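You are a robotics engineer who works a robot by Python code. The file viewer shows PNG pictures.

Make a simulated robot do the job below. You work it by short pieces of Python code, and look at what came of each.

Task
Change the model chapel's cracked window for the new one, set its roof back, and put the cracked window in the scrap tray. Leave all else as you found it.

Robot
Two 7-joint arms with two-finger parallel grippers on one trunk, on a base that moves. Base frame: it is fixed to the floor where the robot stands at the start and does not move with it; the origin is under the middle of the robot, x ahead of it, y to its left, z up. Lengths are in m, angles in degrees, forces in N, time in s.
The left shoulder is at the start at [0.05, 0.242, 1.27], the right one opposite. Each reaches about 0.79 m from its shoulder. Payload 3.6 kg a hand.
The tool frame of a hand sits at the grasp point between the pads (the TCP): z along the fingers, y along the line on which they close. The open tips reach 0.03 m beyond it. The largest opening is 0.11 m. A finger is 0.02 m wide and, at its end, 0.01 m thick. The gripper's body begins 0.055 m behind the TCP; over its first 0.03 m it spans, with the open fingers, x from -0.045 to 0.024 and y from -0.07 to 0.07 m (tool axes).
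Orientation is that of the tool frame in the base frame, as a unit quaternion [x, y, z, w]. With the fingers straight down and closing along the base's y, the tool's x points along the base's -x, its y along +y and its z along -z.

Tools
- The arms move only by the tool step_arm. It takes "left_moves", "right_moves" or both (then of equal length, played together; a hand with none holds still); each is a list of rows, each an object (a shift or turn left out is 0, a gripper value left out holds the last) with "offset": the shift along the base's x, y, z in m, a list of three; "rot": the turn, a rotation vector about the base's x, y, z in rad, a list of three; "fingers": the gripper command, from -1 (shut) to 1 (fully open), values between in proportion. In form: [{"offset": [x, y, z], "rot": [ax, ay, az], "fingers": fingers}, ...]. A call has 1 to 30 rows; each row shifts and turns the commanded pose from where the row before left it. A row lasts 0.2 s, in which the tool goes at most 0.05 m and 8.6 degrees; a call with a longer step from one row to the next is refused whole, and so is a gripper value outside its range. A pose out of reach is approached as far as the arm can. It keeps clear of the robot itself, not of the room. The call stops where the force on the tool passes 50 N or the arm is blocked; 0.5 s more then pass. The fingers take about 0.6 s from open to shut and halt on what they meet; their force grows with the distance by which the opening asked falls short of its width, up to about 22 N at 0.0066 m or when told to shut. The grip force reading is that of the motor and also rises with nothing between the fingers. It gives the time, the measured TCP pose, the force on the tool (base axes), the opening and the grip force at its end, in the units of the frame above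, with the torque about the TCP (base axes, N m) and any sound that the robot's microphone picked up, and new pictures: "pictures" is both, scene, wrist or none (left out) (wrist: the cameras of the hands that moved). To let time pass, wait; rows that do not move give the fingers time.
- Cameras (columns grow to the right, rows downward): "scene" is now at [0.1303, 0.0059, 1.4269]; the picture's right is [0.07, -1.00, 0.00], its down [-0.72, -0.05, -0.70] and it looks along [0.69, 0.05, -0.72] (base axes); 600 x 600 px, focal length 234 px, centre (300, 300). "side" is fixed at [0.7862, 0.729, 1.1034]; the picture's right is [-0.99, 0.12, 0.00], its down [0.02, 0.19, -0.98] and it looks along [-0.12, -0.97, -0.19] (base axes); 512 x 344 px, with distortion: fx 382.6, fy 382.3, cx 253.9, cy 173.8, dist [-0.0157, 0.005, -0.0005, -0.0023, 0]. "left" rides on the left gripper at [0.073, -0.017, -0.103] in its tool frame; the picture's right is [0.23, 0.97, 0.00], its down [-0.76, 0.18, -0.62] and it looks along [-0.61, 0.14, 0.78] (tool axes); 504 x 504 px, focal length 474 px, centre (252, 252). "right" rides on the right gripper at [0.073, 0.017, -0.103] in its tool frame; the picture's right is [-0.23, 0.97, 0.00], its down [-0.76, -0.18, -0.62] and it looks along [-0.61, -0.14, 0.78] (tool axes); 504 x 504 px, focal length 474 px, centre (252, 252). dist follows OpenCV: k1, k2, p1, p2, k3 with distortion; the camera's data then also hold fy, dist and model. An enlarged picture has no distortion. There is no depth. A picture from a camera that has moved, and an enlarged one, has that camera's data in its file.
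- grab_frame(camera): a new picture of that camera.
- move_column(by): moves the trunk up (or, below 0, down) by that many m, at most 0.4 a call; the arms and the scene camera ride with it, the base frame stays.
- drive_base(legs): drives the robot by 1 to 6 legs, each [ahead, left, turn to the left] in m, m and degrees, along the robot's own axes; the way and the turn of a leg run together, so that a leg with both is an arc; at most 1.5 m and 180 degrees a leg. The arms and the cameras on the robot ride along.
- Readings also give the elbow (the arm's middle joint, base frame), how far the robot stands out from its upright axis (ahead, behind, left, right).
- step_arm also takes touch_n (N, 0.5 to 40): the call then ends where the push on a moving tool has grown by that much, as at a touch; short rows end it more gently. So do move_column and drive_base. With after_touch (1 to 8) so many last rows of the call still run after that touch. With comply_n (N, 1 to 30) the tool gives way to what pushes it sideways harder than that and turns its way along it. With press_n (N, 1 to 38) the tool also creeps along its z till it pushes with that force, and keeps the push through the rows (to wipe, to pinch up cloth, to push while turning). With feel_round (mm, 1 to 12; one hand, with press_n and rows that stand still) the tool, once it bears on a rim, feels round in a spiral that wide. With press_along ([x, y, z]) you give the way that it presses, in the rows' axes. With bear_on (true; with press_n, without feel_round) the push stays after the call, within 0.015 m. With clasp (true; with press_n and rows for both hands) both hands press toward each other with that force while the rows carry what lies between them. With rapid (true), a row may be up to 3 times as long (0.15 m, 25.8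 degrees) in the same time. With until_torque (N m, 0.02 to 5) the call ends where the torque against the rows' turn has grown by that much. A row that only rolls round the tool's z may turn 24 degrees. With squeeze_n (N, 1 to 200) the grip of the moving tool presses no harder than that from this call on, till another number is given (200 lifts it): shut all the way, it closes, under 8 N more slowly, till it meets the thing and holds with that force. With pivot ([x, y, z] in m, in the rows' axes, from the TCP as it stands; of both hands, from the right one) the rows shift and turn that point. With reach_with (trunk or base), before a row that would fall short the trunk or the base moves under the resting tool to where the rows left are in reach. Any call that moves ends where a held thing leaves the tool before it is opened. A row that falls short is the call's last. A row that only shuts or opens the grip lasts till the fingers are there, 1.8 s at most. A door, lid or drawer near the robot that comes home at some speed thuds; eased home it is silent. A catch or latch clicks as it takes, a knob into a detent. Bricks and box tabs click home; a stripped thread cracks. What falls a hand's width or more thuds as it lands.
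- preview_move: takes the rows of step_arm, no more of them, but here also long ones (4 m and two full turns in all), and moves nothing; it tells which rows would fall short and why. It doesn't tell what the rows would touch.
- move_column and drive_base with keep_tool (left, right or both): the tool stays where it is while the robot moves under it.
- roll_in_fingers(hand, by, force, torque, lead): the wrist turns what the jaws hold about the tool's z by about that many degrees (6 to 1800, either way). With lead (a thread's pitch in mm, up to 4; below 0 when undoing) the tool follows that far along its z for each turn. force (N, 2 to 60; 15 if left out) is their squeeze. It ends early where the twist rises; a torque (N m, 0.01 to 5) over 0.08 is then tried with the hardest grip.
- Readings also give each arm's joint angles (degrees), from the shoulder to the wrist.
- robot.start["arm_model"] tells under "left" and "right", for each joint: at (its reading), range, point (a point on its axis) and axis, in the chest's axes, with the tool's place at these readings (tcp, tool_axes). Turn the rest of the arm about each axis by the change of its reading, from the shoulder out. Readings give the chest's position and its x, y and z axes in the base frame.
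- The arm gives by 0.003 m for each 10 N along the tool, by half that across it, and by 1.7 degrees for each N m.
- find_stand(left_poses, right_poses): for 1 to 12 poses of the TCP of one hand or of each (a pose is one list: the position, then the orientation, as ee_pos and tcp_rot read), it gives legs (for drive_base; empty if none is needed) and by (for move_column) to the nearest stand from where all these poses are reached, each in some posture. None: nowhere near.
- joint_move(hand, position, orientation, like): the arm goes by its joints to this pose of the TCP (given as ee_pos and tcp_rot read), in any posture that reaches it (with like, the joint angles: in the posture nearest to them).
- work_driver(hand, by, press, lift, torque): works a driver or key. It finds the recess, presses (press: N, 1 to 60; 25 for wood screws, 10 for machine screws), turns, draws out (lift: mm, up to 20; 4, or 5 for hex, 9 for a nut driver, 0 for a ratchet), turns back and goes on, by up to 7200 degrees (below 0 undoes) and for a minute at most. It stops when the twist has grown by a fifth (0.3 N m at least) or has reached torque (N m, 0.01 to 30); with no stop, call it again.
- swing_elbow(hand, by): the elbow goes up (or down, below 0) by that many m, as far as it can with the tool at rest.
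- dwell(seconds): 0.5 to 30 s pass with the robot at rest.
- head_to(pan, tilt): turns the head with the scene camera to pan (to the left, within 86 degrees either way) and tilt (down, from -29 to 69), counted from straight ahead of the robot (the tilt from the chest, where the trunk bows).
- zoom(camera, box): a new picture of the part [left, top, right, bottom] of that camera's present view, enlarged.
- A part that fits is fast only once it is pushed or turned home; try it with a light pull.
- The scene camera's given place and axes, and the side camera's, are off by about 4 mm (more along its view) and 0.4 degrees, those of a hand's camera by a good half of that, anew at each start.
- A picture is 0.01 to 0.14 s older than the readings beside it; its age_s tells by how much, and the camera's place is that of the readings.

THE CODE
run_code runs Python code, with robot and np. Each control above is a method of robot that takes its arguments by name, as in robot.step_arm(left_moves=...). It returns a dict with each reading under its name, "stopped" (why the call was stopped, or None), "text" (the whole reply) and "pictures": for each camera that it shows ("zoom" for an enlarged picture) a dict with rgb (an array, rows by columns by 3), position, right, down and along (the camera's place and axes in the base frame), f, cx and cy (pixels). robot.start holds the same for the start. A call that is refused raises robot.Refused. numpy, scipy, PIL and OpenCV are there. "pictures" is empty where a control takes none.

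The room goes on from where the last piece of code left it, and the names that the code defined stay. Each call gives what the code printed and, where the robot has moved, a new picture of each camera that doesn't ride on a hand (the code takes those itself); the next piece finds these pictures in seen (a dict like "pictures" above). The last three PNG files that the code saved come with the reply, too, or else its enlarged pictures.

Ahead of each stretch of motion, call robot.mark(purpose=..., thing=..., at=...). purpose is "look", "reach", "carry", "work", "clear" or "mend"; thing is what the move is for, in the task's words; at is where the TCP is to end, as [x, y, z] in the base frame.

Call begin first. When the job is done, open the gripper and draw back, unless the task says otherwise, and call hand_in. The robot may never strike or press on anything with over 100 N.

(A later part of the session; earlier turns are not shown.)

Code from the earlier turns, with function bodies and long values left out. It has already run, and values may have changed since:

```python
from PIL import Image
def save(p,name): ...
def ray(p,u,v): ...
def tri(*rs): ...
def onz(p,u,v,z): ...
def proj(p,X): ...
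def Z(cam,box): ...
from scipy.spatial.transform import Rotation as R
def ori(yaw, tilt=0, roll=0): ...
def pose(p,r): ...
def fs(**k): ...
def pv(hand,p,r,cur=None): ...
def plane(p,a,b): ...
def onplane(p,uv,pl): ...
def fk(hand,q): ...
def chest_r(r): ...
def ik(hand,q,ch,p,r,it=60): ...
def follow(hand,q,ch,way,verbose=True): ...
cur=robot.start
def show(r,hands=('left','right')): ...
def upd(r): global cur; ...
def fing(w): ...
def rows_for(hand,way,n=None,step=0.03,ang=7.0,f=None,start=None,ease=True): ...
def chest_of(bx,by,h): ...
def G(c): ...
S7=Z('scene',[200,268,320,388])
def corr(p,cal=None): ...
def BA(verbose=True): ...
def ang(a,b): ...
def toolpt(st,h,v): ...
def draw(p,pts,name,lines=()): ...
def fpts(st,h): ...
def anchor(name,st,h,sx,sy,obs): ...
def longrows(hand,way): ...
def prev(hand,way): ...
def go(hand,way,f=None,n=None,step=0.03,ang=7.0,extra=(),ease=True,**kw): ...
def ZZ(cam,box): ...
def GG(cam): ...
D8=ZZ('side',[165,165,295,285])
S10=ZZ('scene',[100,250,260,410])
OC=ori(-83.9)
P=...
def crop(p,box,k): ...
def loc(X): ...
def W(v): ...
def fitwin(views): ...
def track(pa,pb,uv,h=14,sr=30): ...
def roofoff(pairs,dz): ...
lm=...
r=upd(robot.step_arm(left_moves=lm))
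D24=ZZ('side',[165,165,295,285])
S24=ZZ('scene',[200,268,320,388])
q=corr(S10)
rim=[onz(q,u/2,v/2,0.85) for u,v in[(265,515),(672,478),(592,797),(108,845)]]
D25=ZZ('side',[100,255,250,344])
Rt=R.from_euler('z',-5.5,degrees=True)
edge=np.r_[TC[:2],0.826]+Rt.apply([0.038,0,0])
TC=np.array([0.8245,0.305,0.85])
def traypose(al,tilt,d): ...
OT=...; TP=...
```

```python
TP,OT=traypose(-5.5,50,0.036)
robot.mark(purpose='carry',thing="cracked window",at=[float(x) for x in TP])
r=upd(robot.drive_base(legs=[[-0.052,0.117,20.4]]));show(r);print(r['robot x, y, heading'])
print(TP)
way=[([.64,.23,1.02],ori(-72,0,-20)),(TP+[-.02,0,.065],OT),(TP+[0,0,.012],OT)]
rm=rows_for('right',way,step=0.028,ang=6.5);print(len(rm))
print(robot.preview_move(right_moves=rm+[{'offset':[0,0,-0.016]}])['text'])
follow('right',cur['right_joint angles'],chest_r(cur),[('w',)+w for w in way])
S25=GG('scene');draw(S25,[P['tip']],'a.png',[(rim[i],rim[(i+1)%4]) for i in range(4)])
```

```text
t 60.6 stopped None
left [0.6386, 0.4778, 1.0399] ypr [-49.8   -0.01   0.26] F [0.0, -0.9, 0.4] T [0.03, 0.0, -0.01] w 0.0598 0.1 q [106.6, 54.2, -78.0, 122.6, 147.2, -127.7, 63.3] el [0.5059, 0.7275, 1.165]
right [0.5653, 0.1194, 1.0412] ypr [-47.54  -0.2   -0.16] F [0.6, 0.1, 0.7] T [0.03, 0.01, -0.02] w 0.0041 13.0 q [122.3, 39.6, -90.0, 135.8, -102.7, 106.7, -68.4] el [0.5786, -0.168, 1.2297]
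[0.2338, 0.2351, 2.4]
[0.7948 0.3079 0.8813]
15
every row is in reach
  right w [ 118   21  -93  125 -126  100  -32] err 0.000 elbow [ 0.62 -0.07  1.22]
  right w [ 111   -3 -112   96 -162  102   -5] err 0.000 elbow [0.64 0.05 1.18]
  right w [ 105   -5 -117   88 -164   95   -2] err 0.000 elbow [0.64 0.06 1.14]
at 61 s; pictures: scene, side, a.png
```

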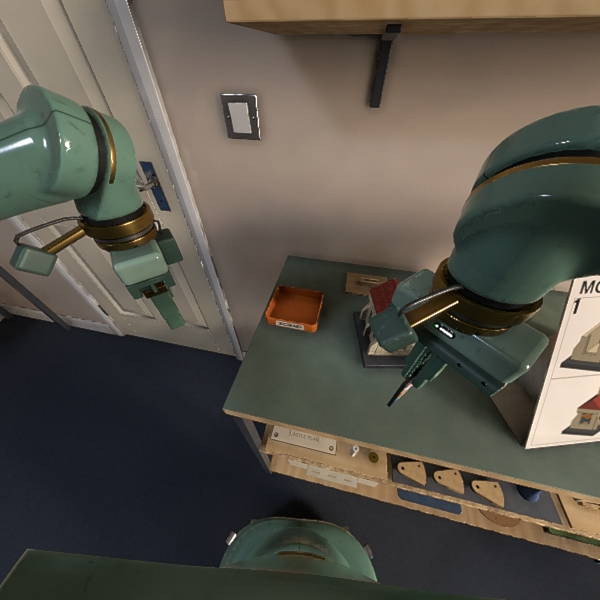

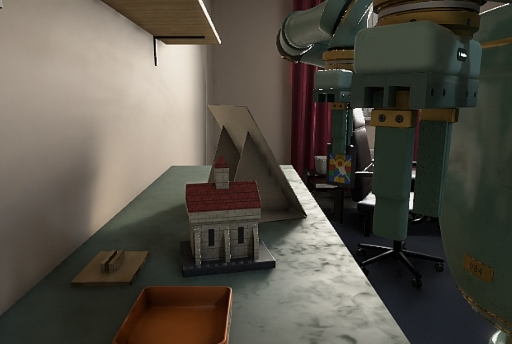

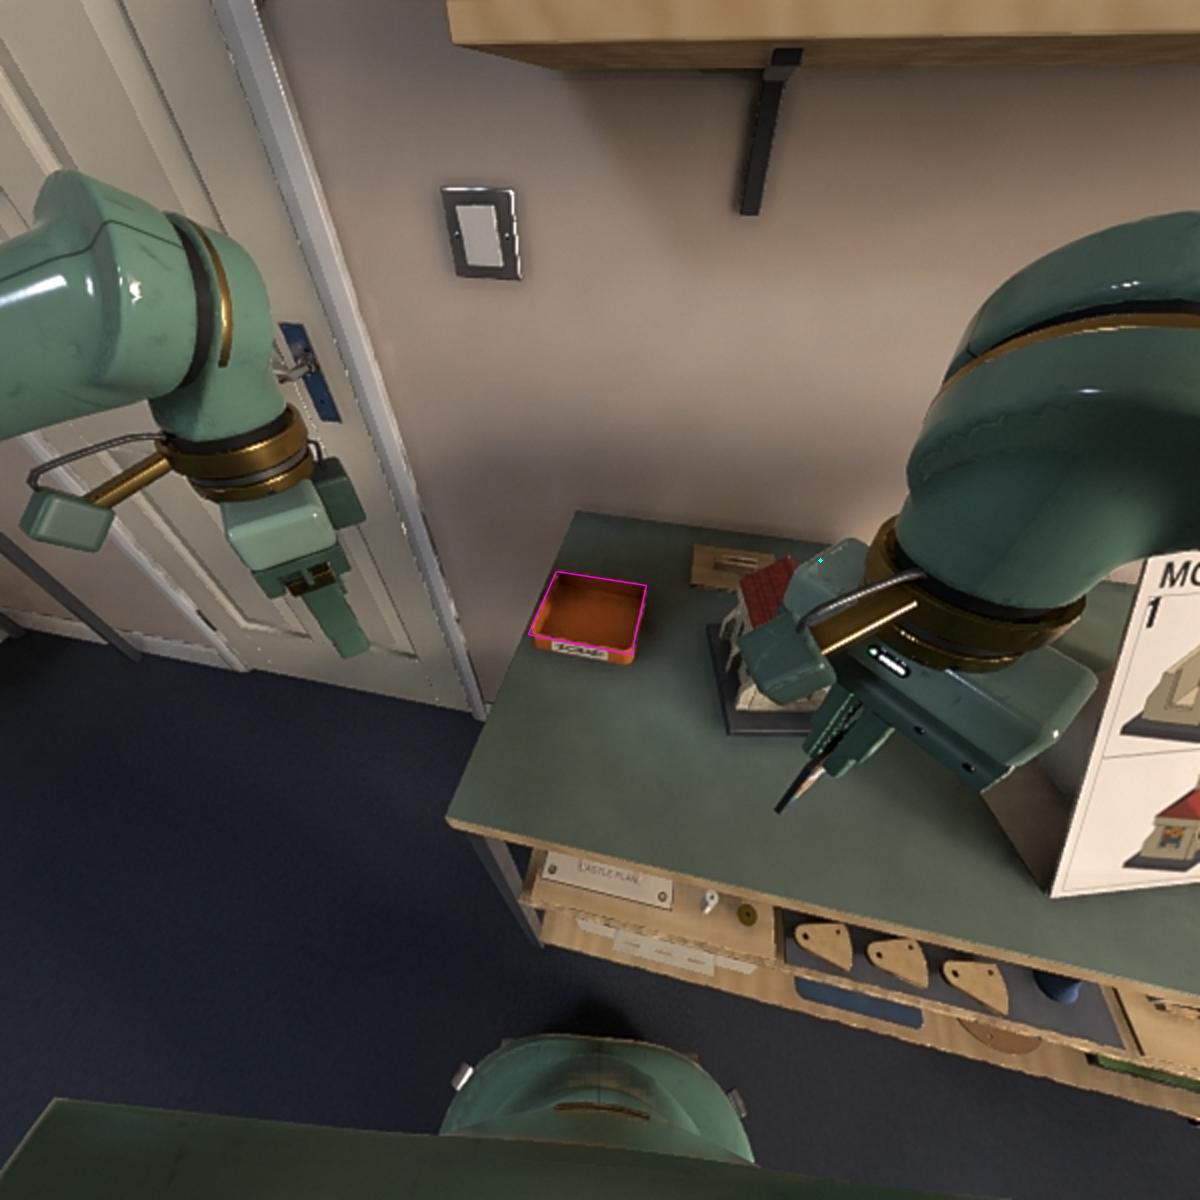

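```python
r=upd(robot.step_arm(right_moves=rm));show(r,('right',))
if r['stopped'] is None and np.linalg.norm(np.array(r['right_ee_pos'])-TP-[0,0,.012])<0.005:
    r=upd(robot.step_arm(right_moves=[{'offset':[0,0,-0.004]}]*2+[{'offset':[0,0,-0.0015]}]*4,touch_n=2));show(r,('right',))
save(GG('right'),'a.png');save(ZZ('side',[90,210,330,344]),'b.png');save(ZZ('scene',[235,265,365,395]),'c.png')
```

```text
t 63.9 stopped None
right [0.7951, 0.3088, 0.8937] ypr [-95.4   -0.26  49.84] F [-0.3, -0.1, -0.3] T [-0.02, 0.02, 0.01] w 0.0041 13.7 q [109.6, -7.8, -122.4, 88.3, -156.7, 89.4, 4.1] el [0.6347, 0.0785, 1.1685]
right joints allow a turn about the tool's z of : [170.0, -200.0]
t 65.3 stopped None
right [0.7949, 0.3088, 0.8792] ypr [-95.51  -0.12  49.91] F [-0.7, -0.4, 2.0] T [0.04, -0.09, -0.01] w 0.0041 13.5 q [108.0, -8.2, -123.5, 87.5, -158.0, 89.0, 5.2] el [0.6355, 0.0812, 1.1583]
right joints allow a turn about the tool's z of : [170.0, -200.0]
at 65 s; pictures: scene, side, a.png, b.png, c.png
```

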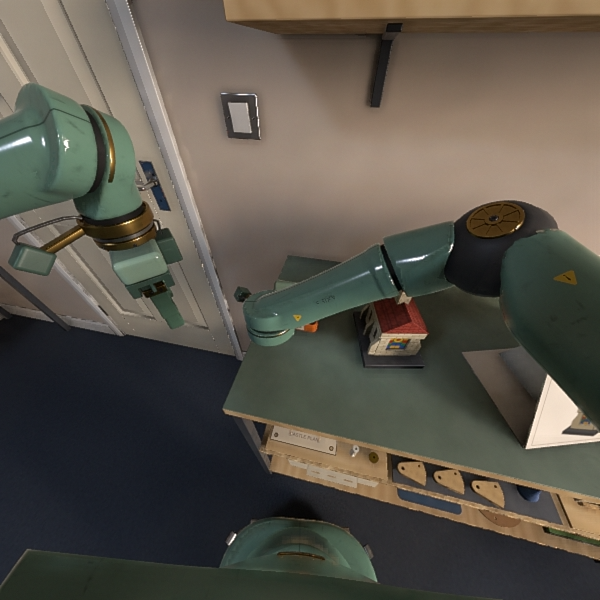

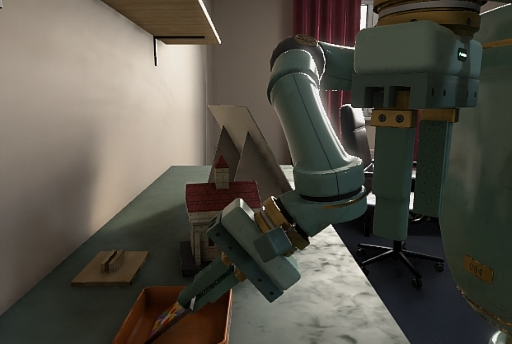

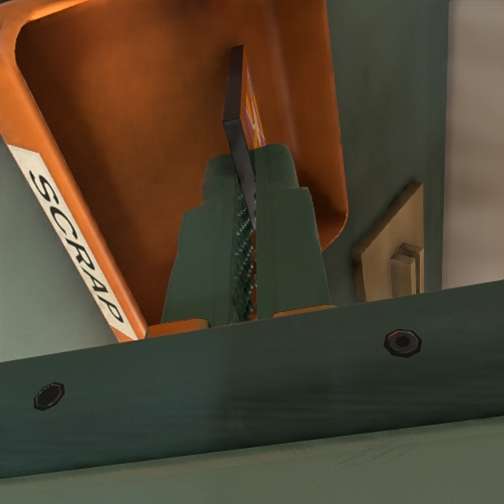

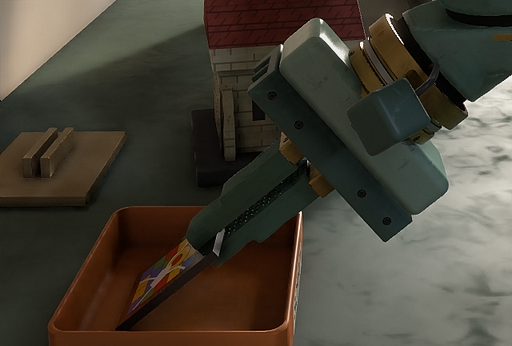

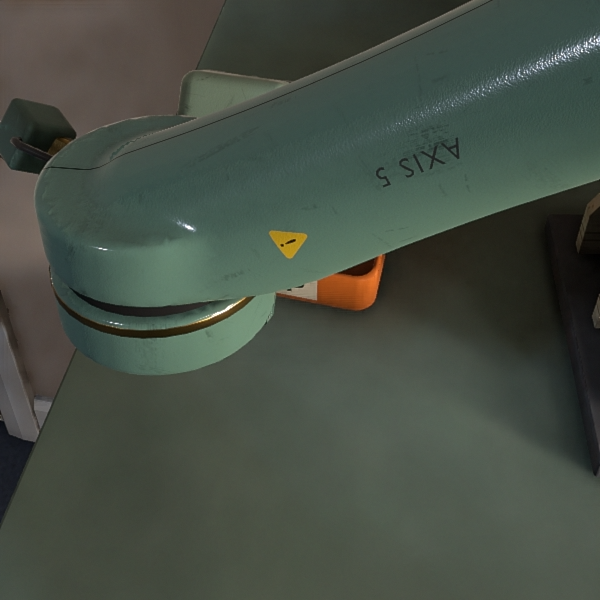

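```python
END=np.array([0.60,0.20,1.05])
robot.mark(purpose='clear',thing="cracked window",at=[float(x) for x in END])
b=-OT.apply([0,0,1.0]);p0=np.array(cur['right_ee_pos'])
rows=[{'fingers':fing(0.014)},{'fingers':fing(0.028)}]+[{'offset':[float(x) for x in b*0.005]}]*4
rest=rows_for('right',[(p0+b*0.06+[0,0,.02],OT),([.67,.26,1.01],ori(-78,0,-25)),(END,ori(-60))],start=(p0+b*0.02,OT),step=0.03,ang=7)
for row in rest[4:]:row['fingers']=1.0
rows+=rest
lrows=[{} for _ in rows]
for row in lrows[-5:]:row['fingers']=1.0
p=robot.preview_move(right_moves=rows,left_moves=lrows);print(p['text'])
if 'every row' in p['text']:
    r=upd(robot.step_arm(right_moves=rows,left_moves=lrows));show(r)
    save(ZZ('side',[60,150,330,344]),'a.png');save(ZZ('scene',[255,270,335,350]),'b.png')
    D26=ZZ('side',[165,165,295,285]);Image.fromarray(np.hstack([D8['rgb'],D26['rgb']])).save('c.png')
```

```text
every row is in reach
t 69.9 stopped None
left [0.6386, 0.4782, 1.0399] ypr [-49.8   -0.1    0.05] F [-0.3, 0.3, -0.5] T [-0.02, -0.03, 0.0] w 0.1099 0.1 q [106.7, 54.3, -77.9, 122.6, 147.4, -127.7, 63.3] el [0.5056, 0.7262, 1.1624]
right [0.5992, 0.2017, 1.0499] ypr [-59.9    0.2   -0.11] F [-0.6, -0.1, -0.3] T [0.01, 0.01, 0.01] w 0.1098 0.0 q [127.6, 23.4, -96.1, 120.0, -96.7, 98.8, -54.5] el [0.6034, -0.0856, 1.2705]
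left joints allow a turn about the tool's z of : [260.0, -150.0]
right joints allow a turn about the tool's z of : [230.0, -110.0]
at 70 s; pictures: scene, side, a.png, b.png, c.png
```

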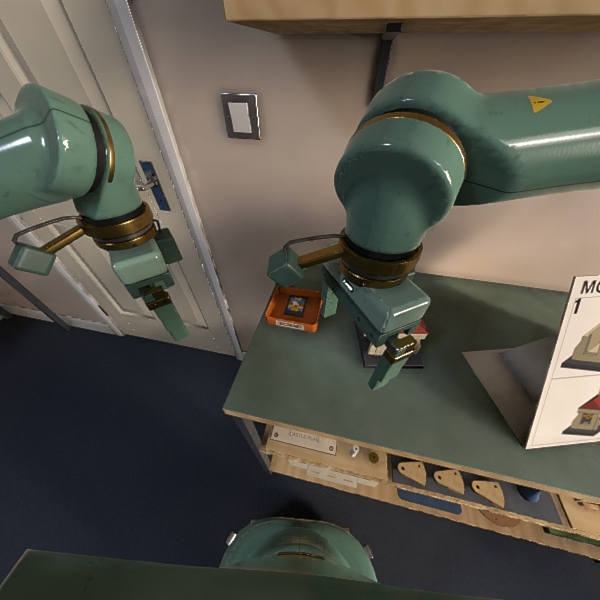

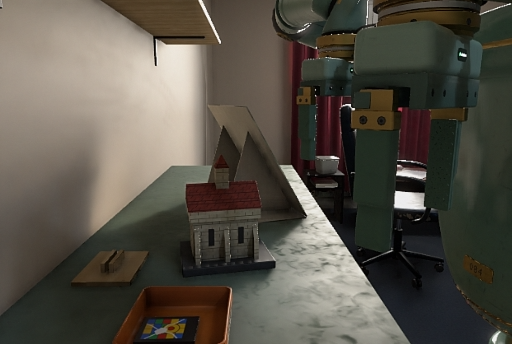

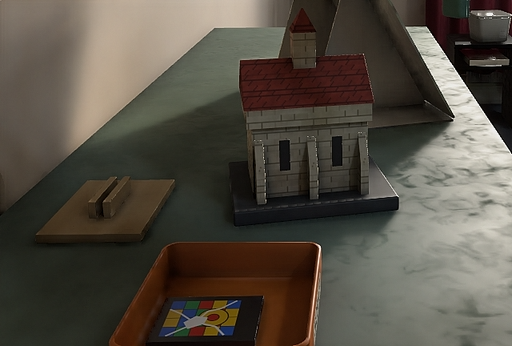

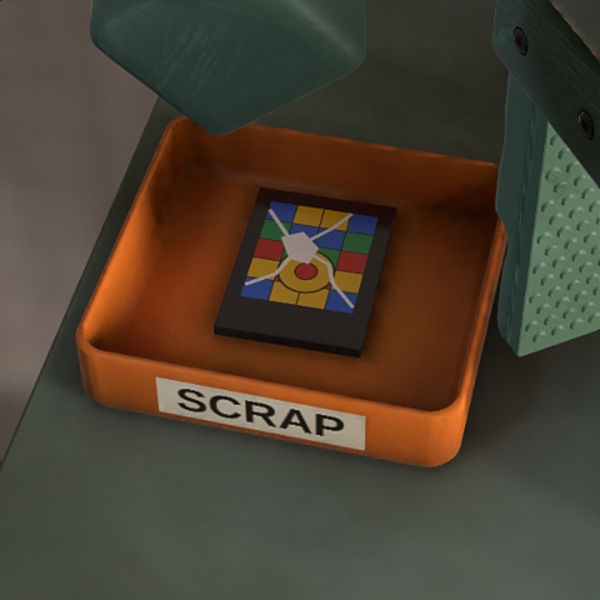

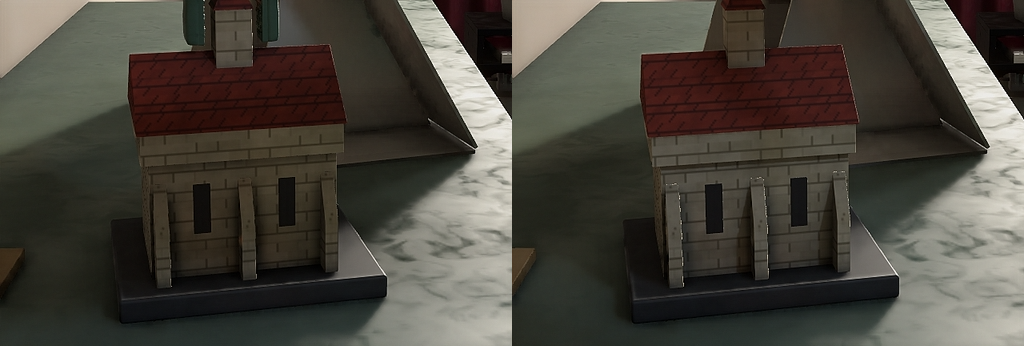

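Request:
hand_in()

```text
Handed in.
```

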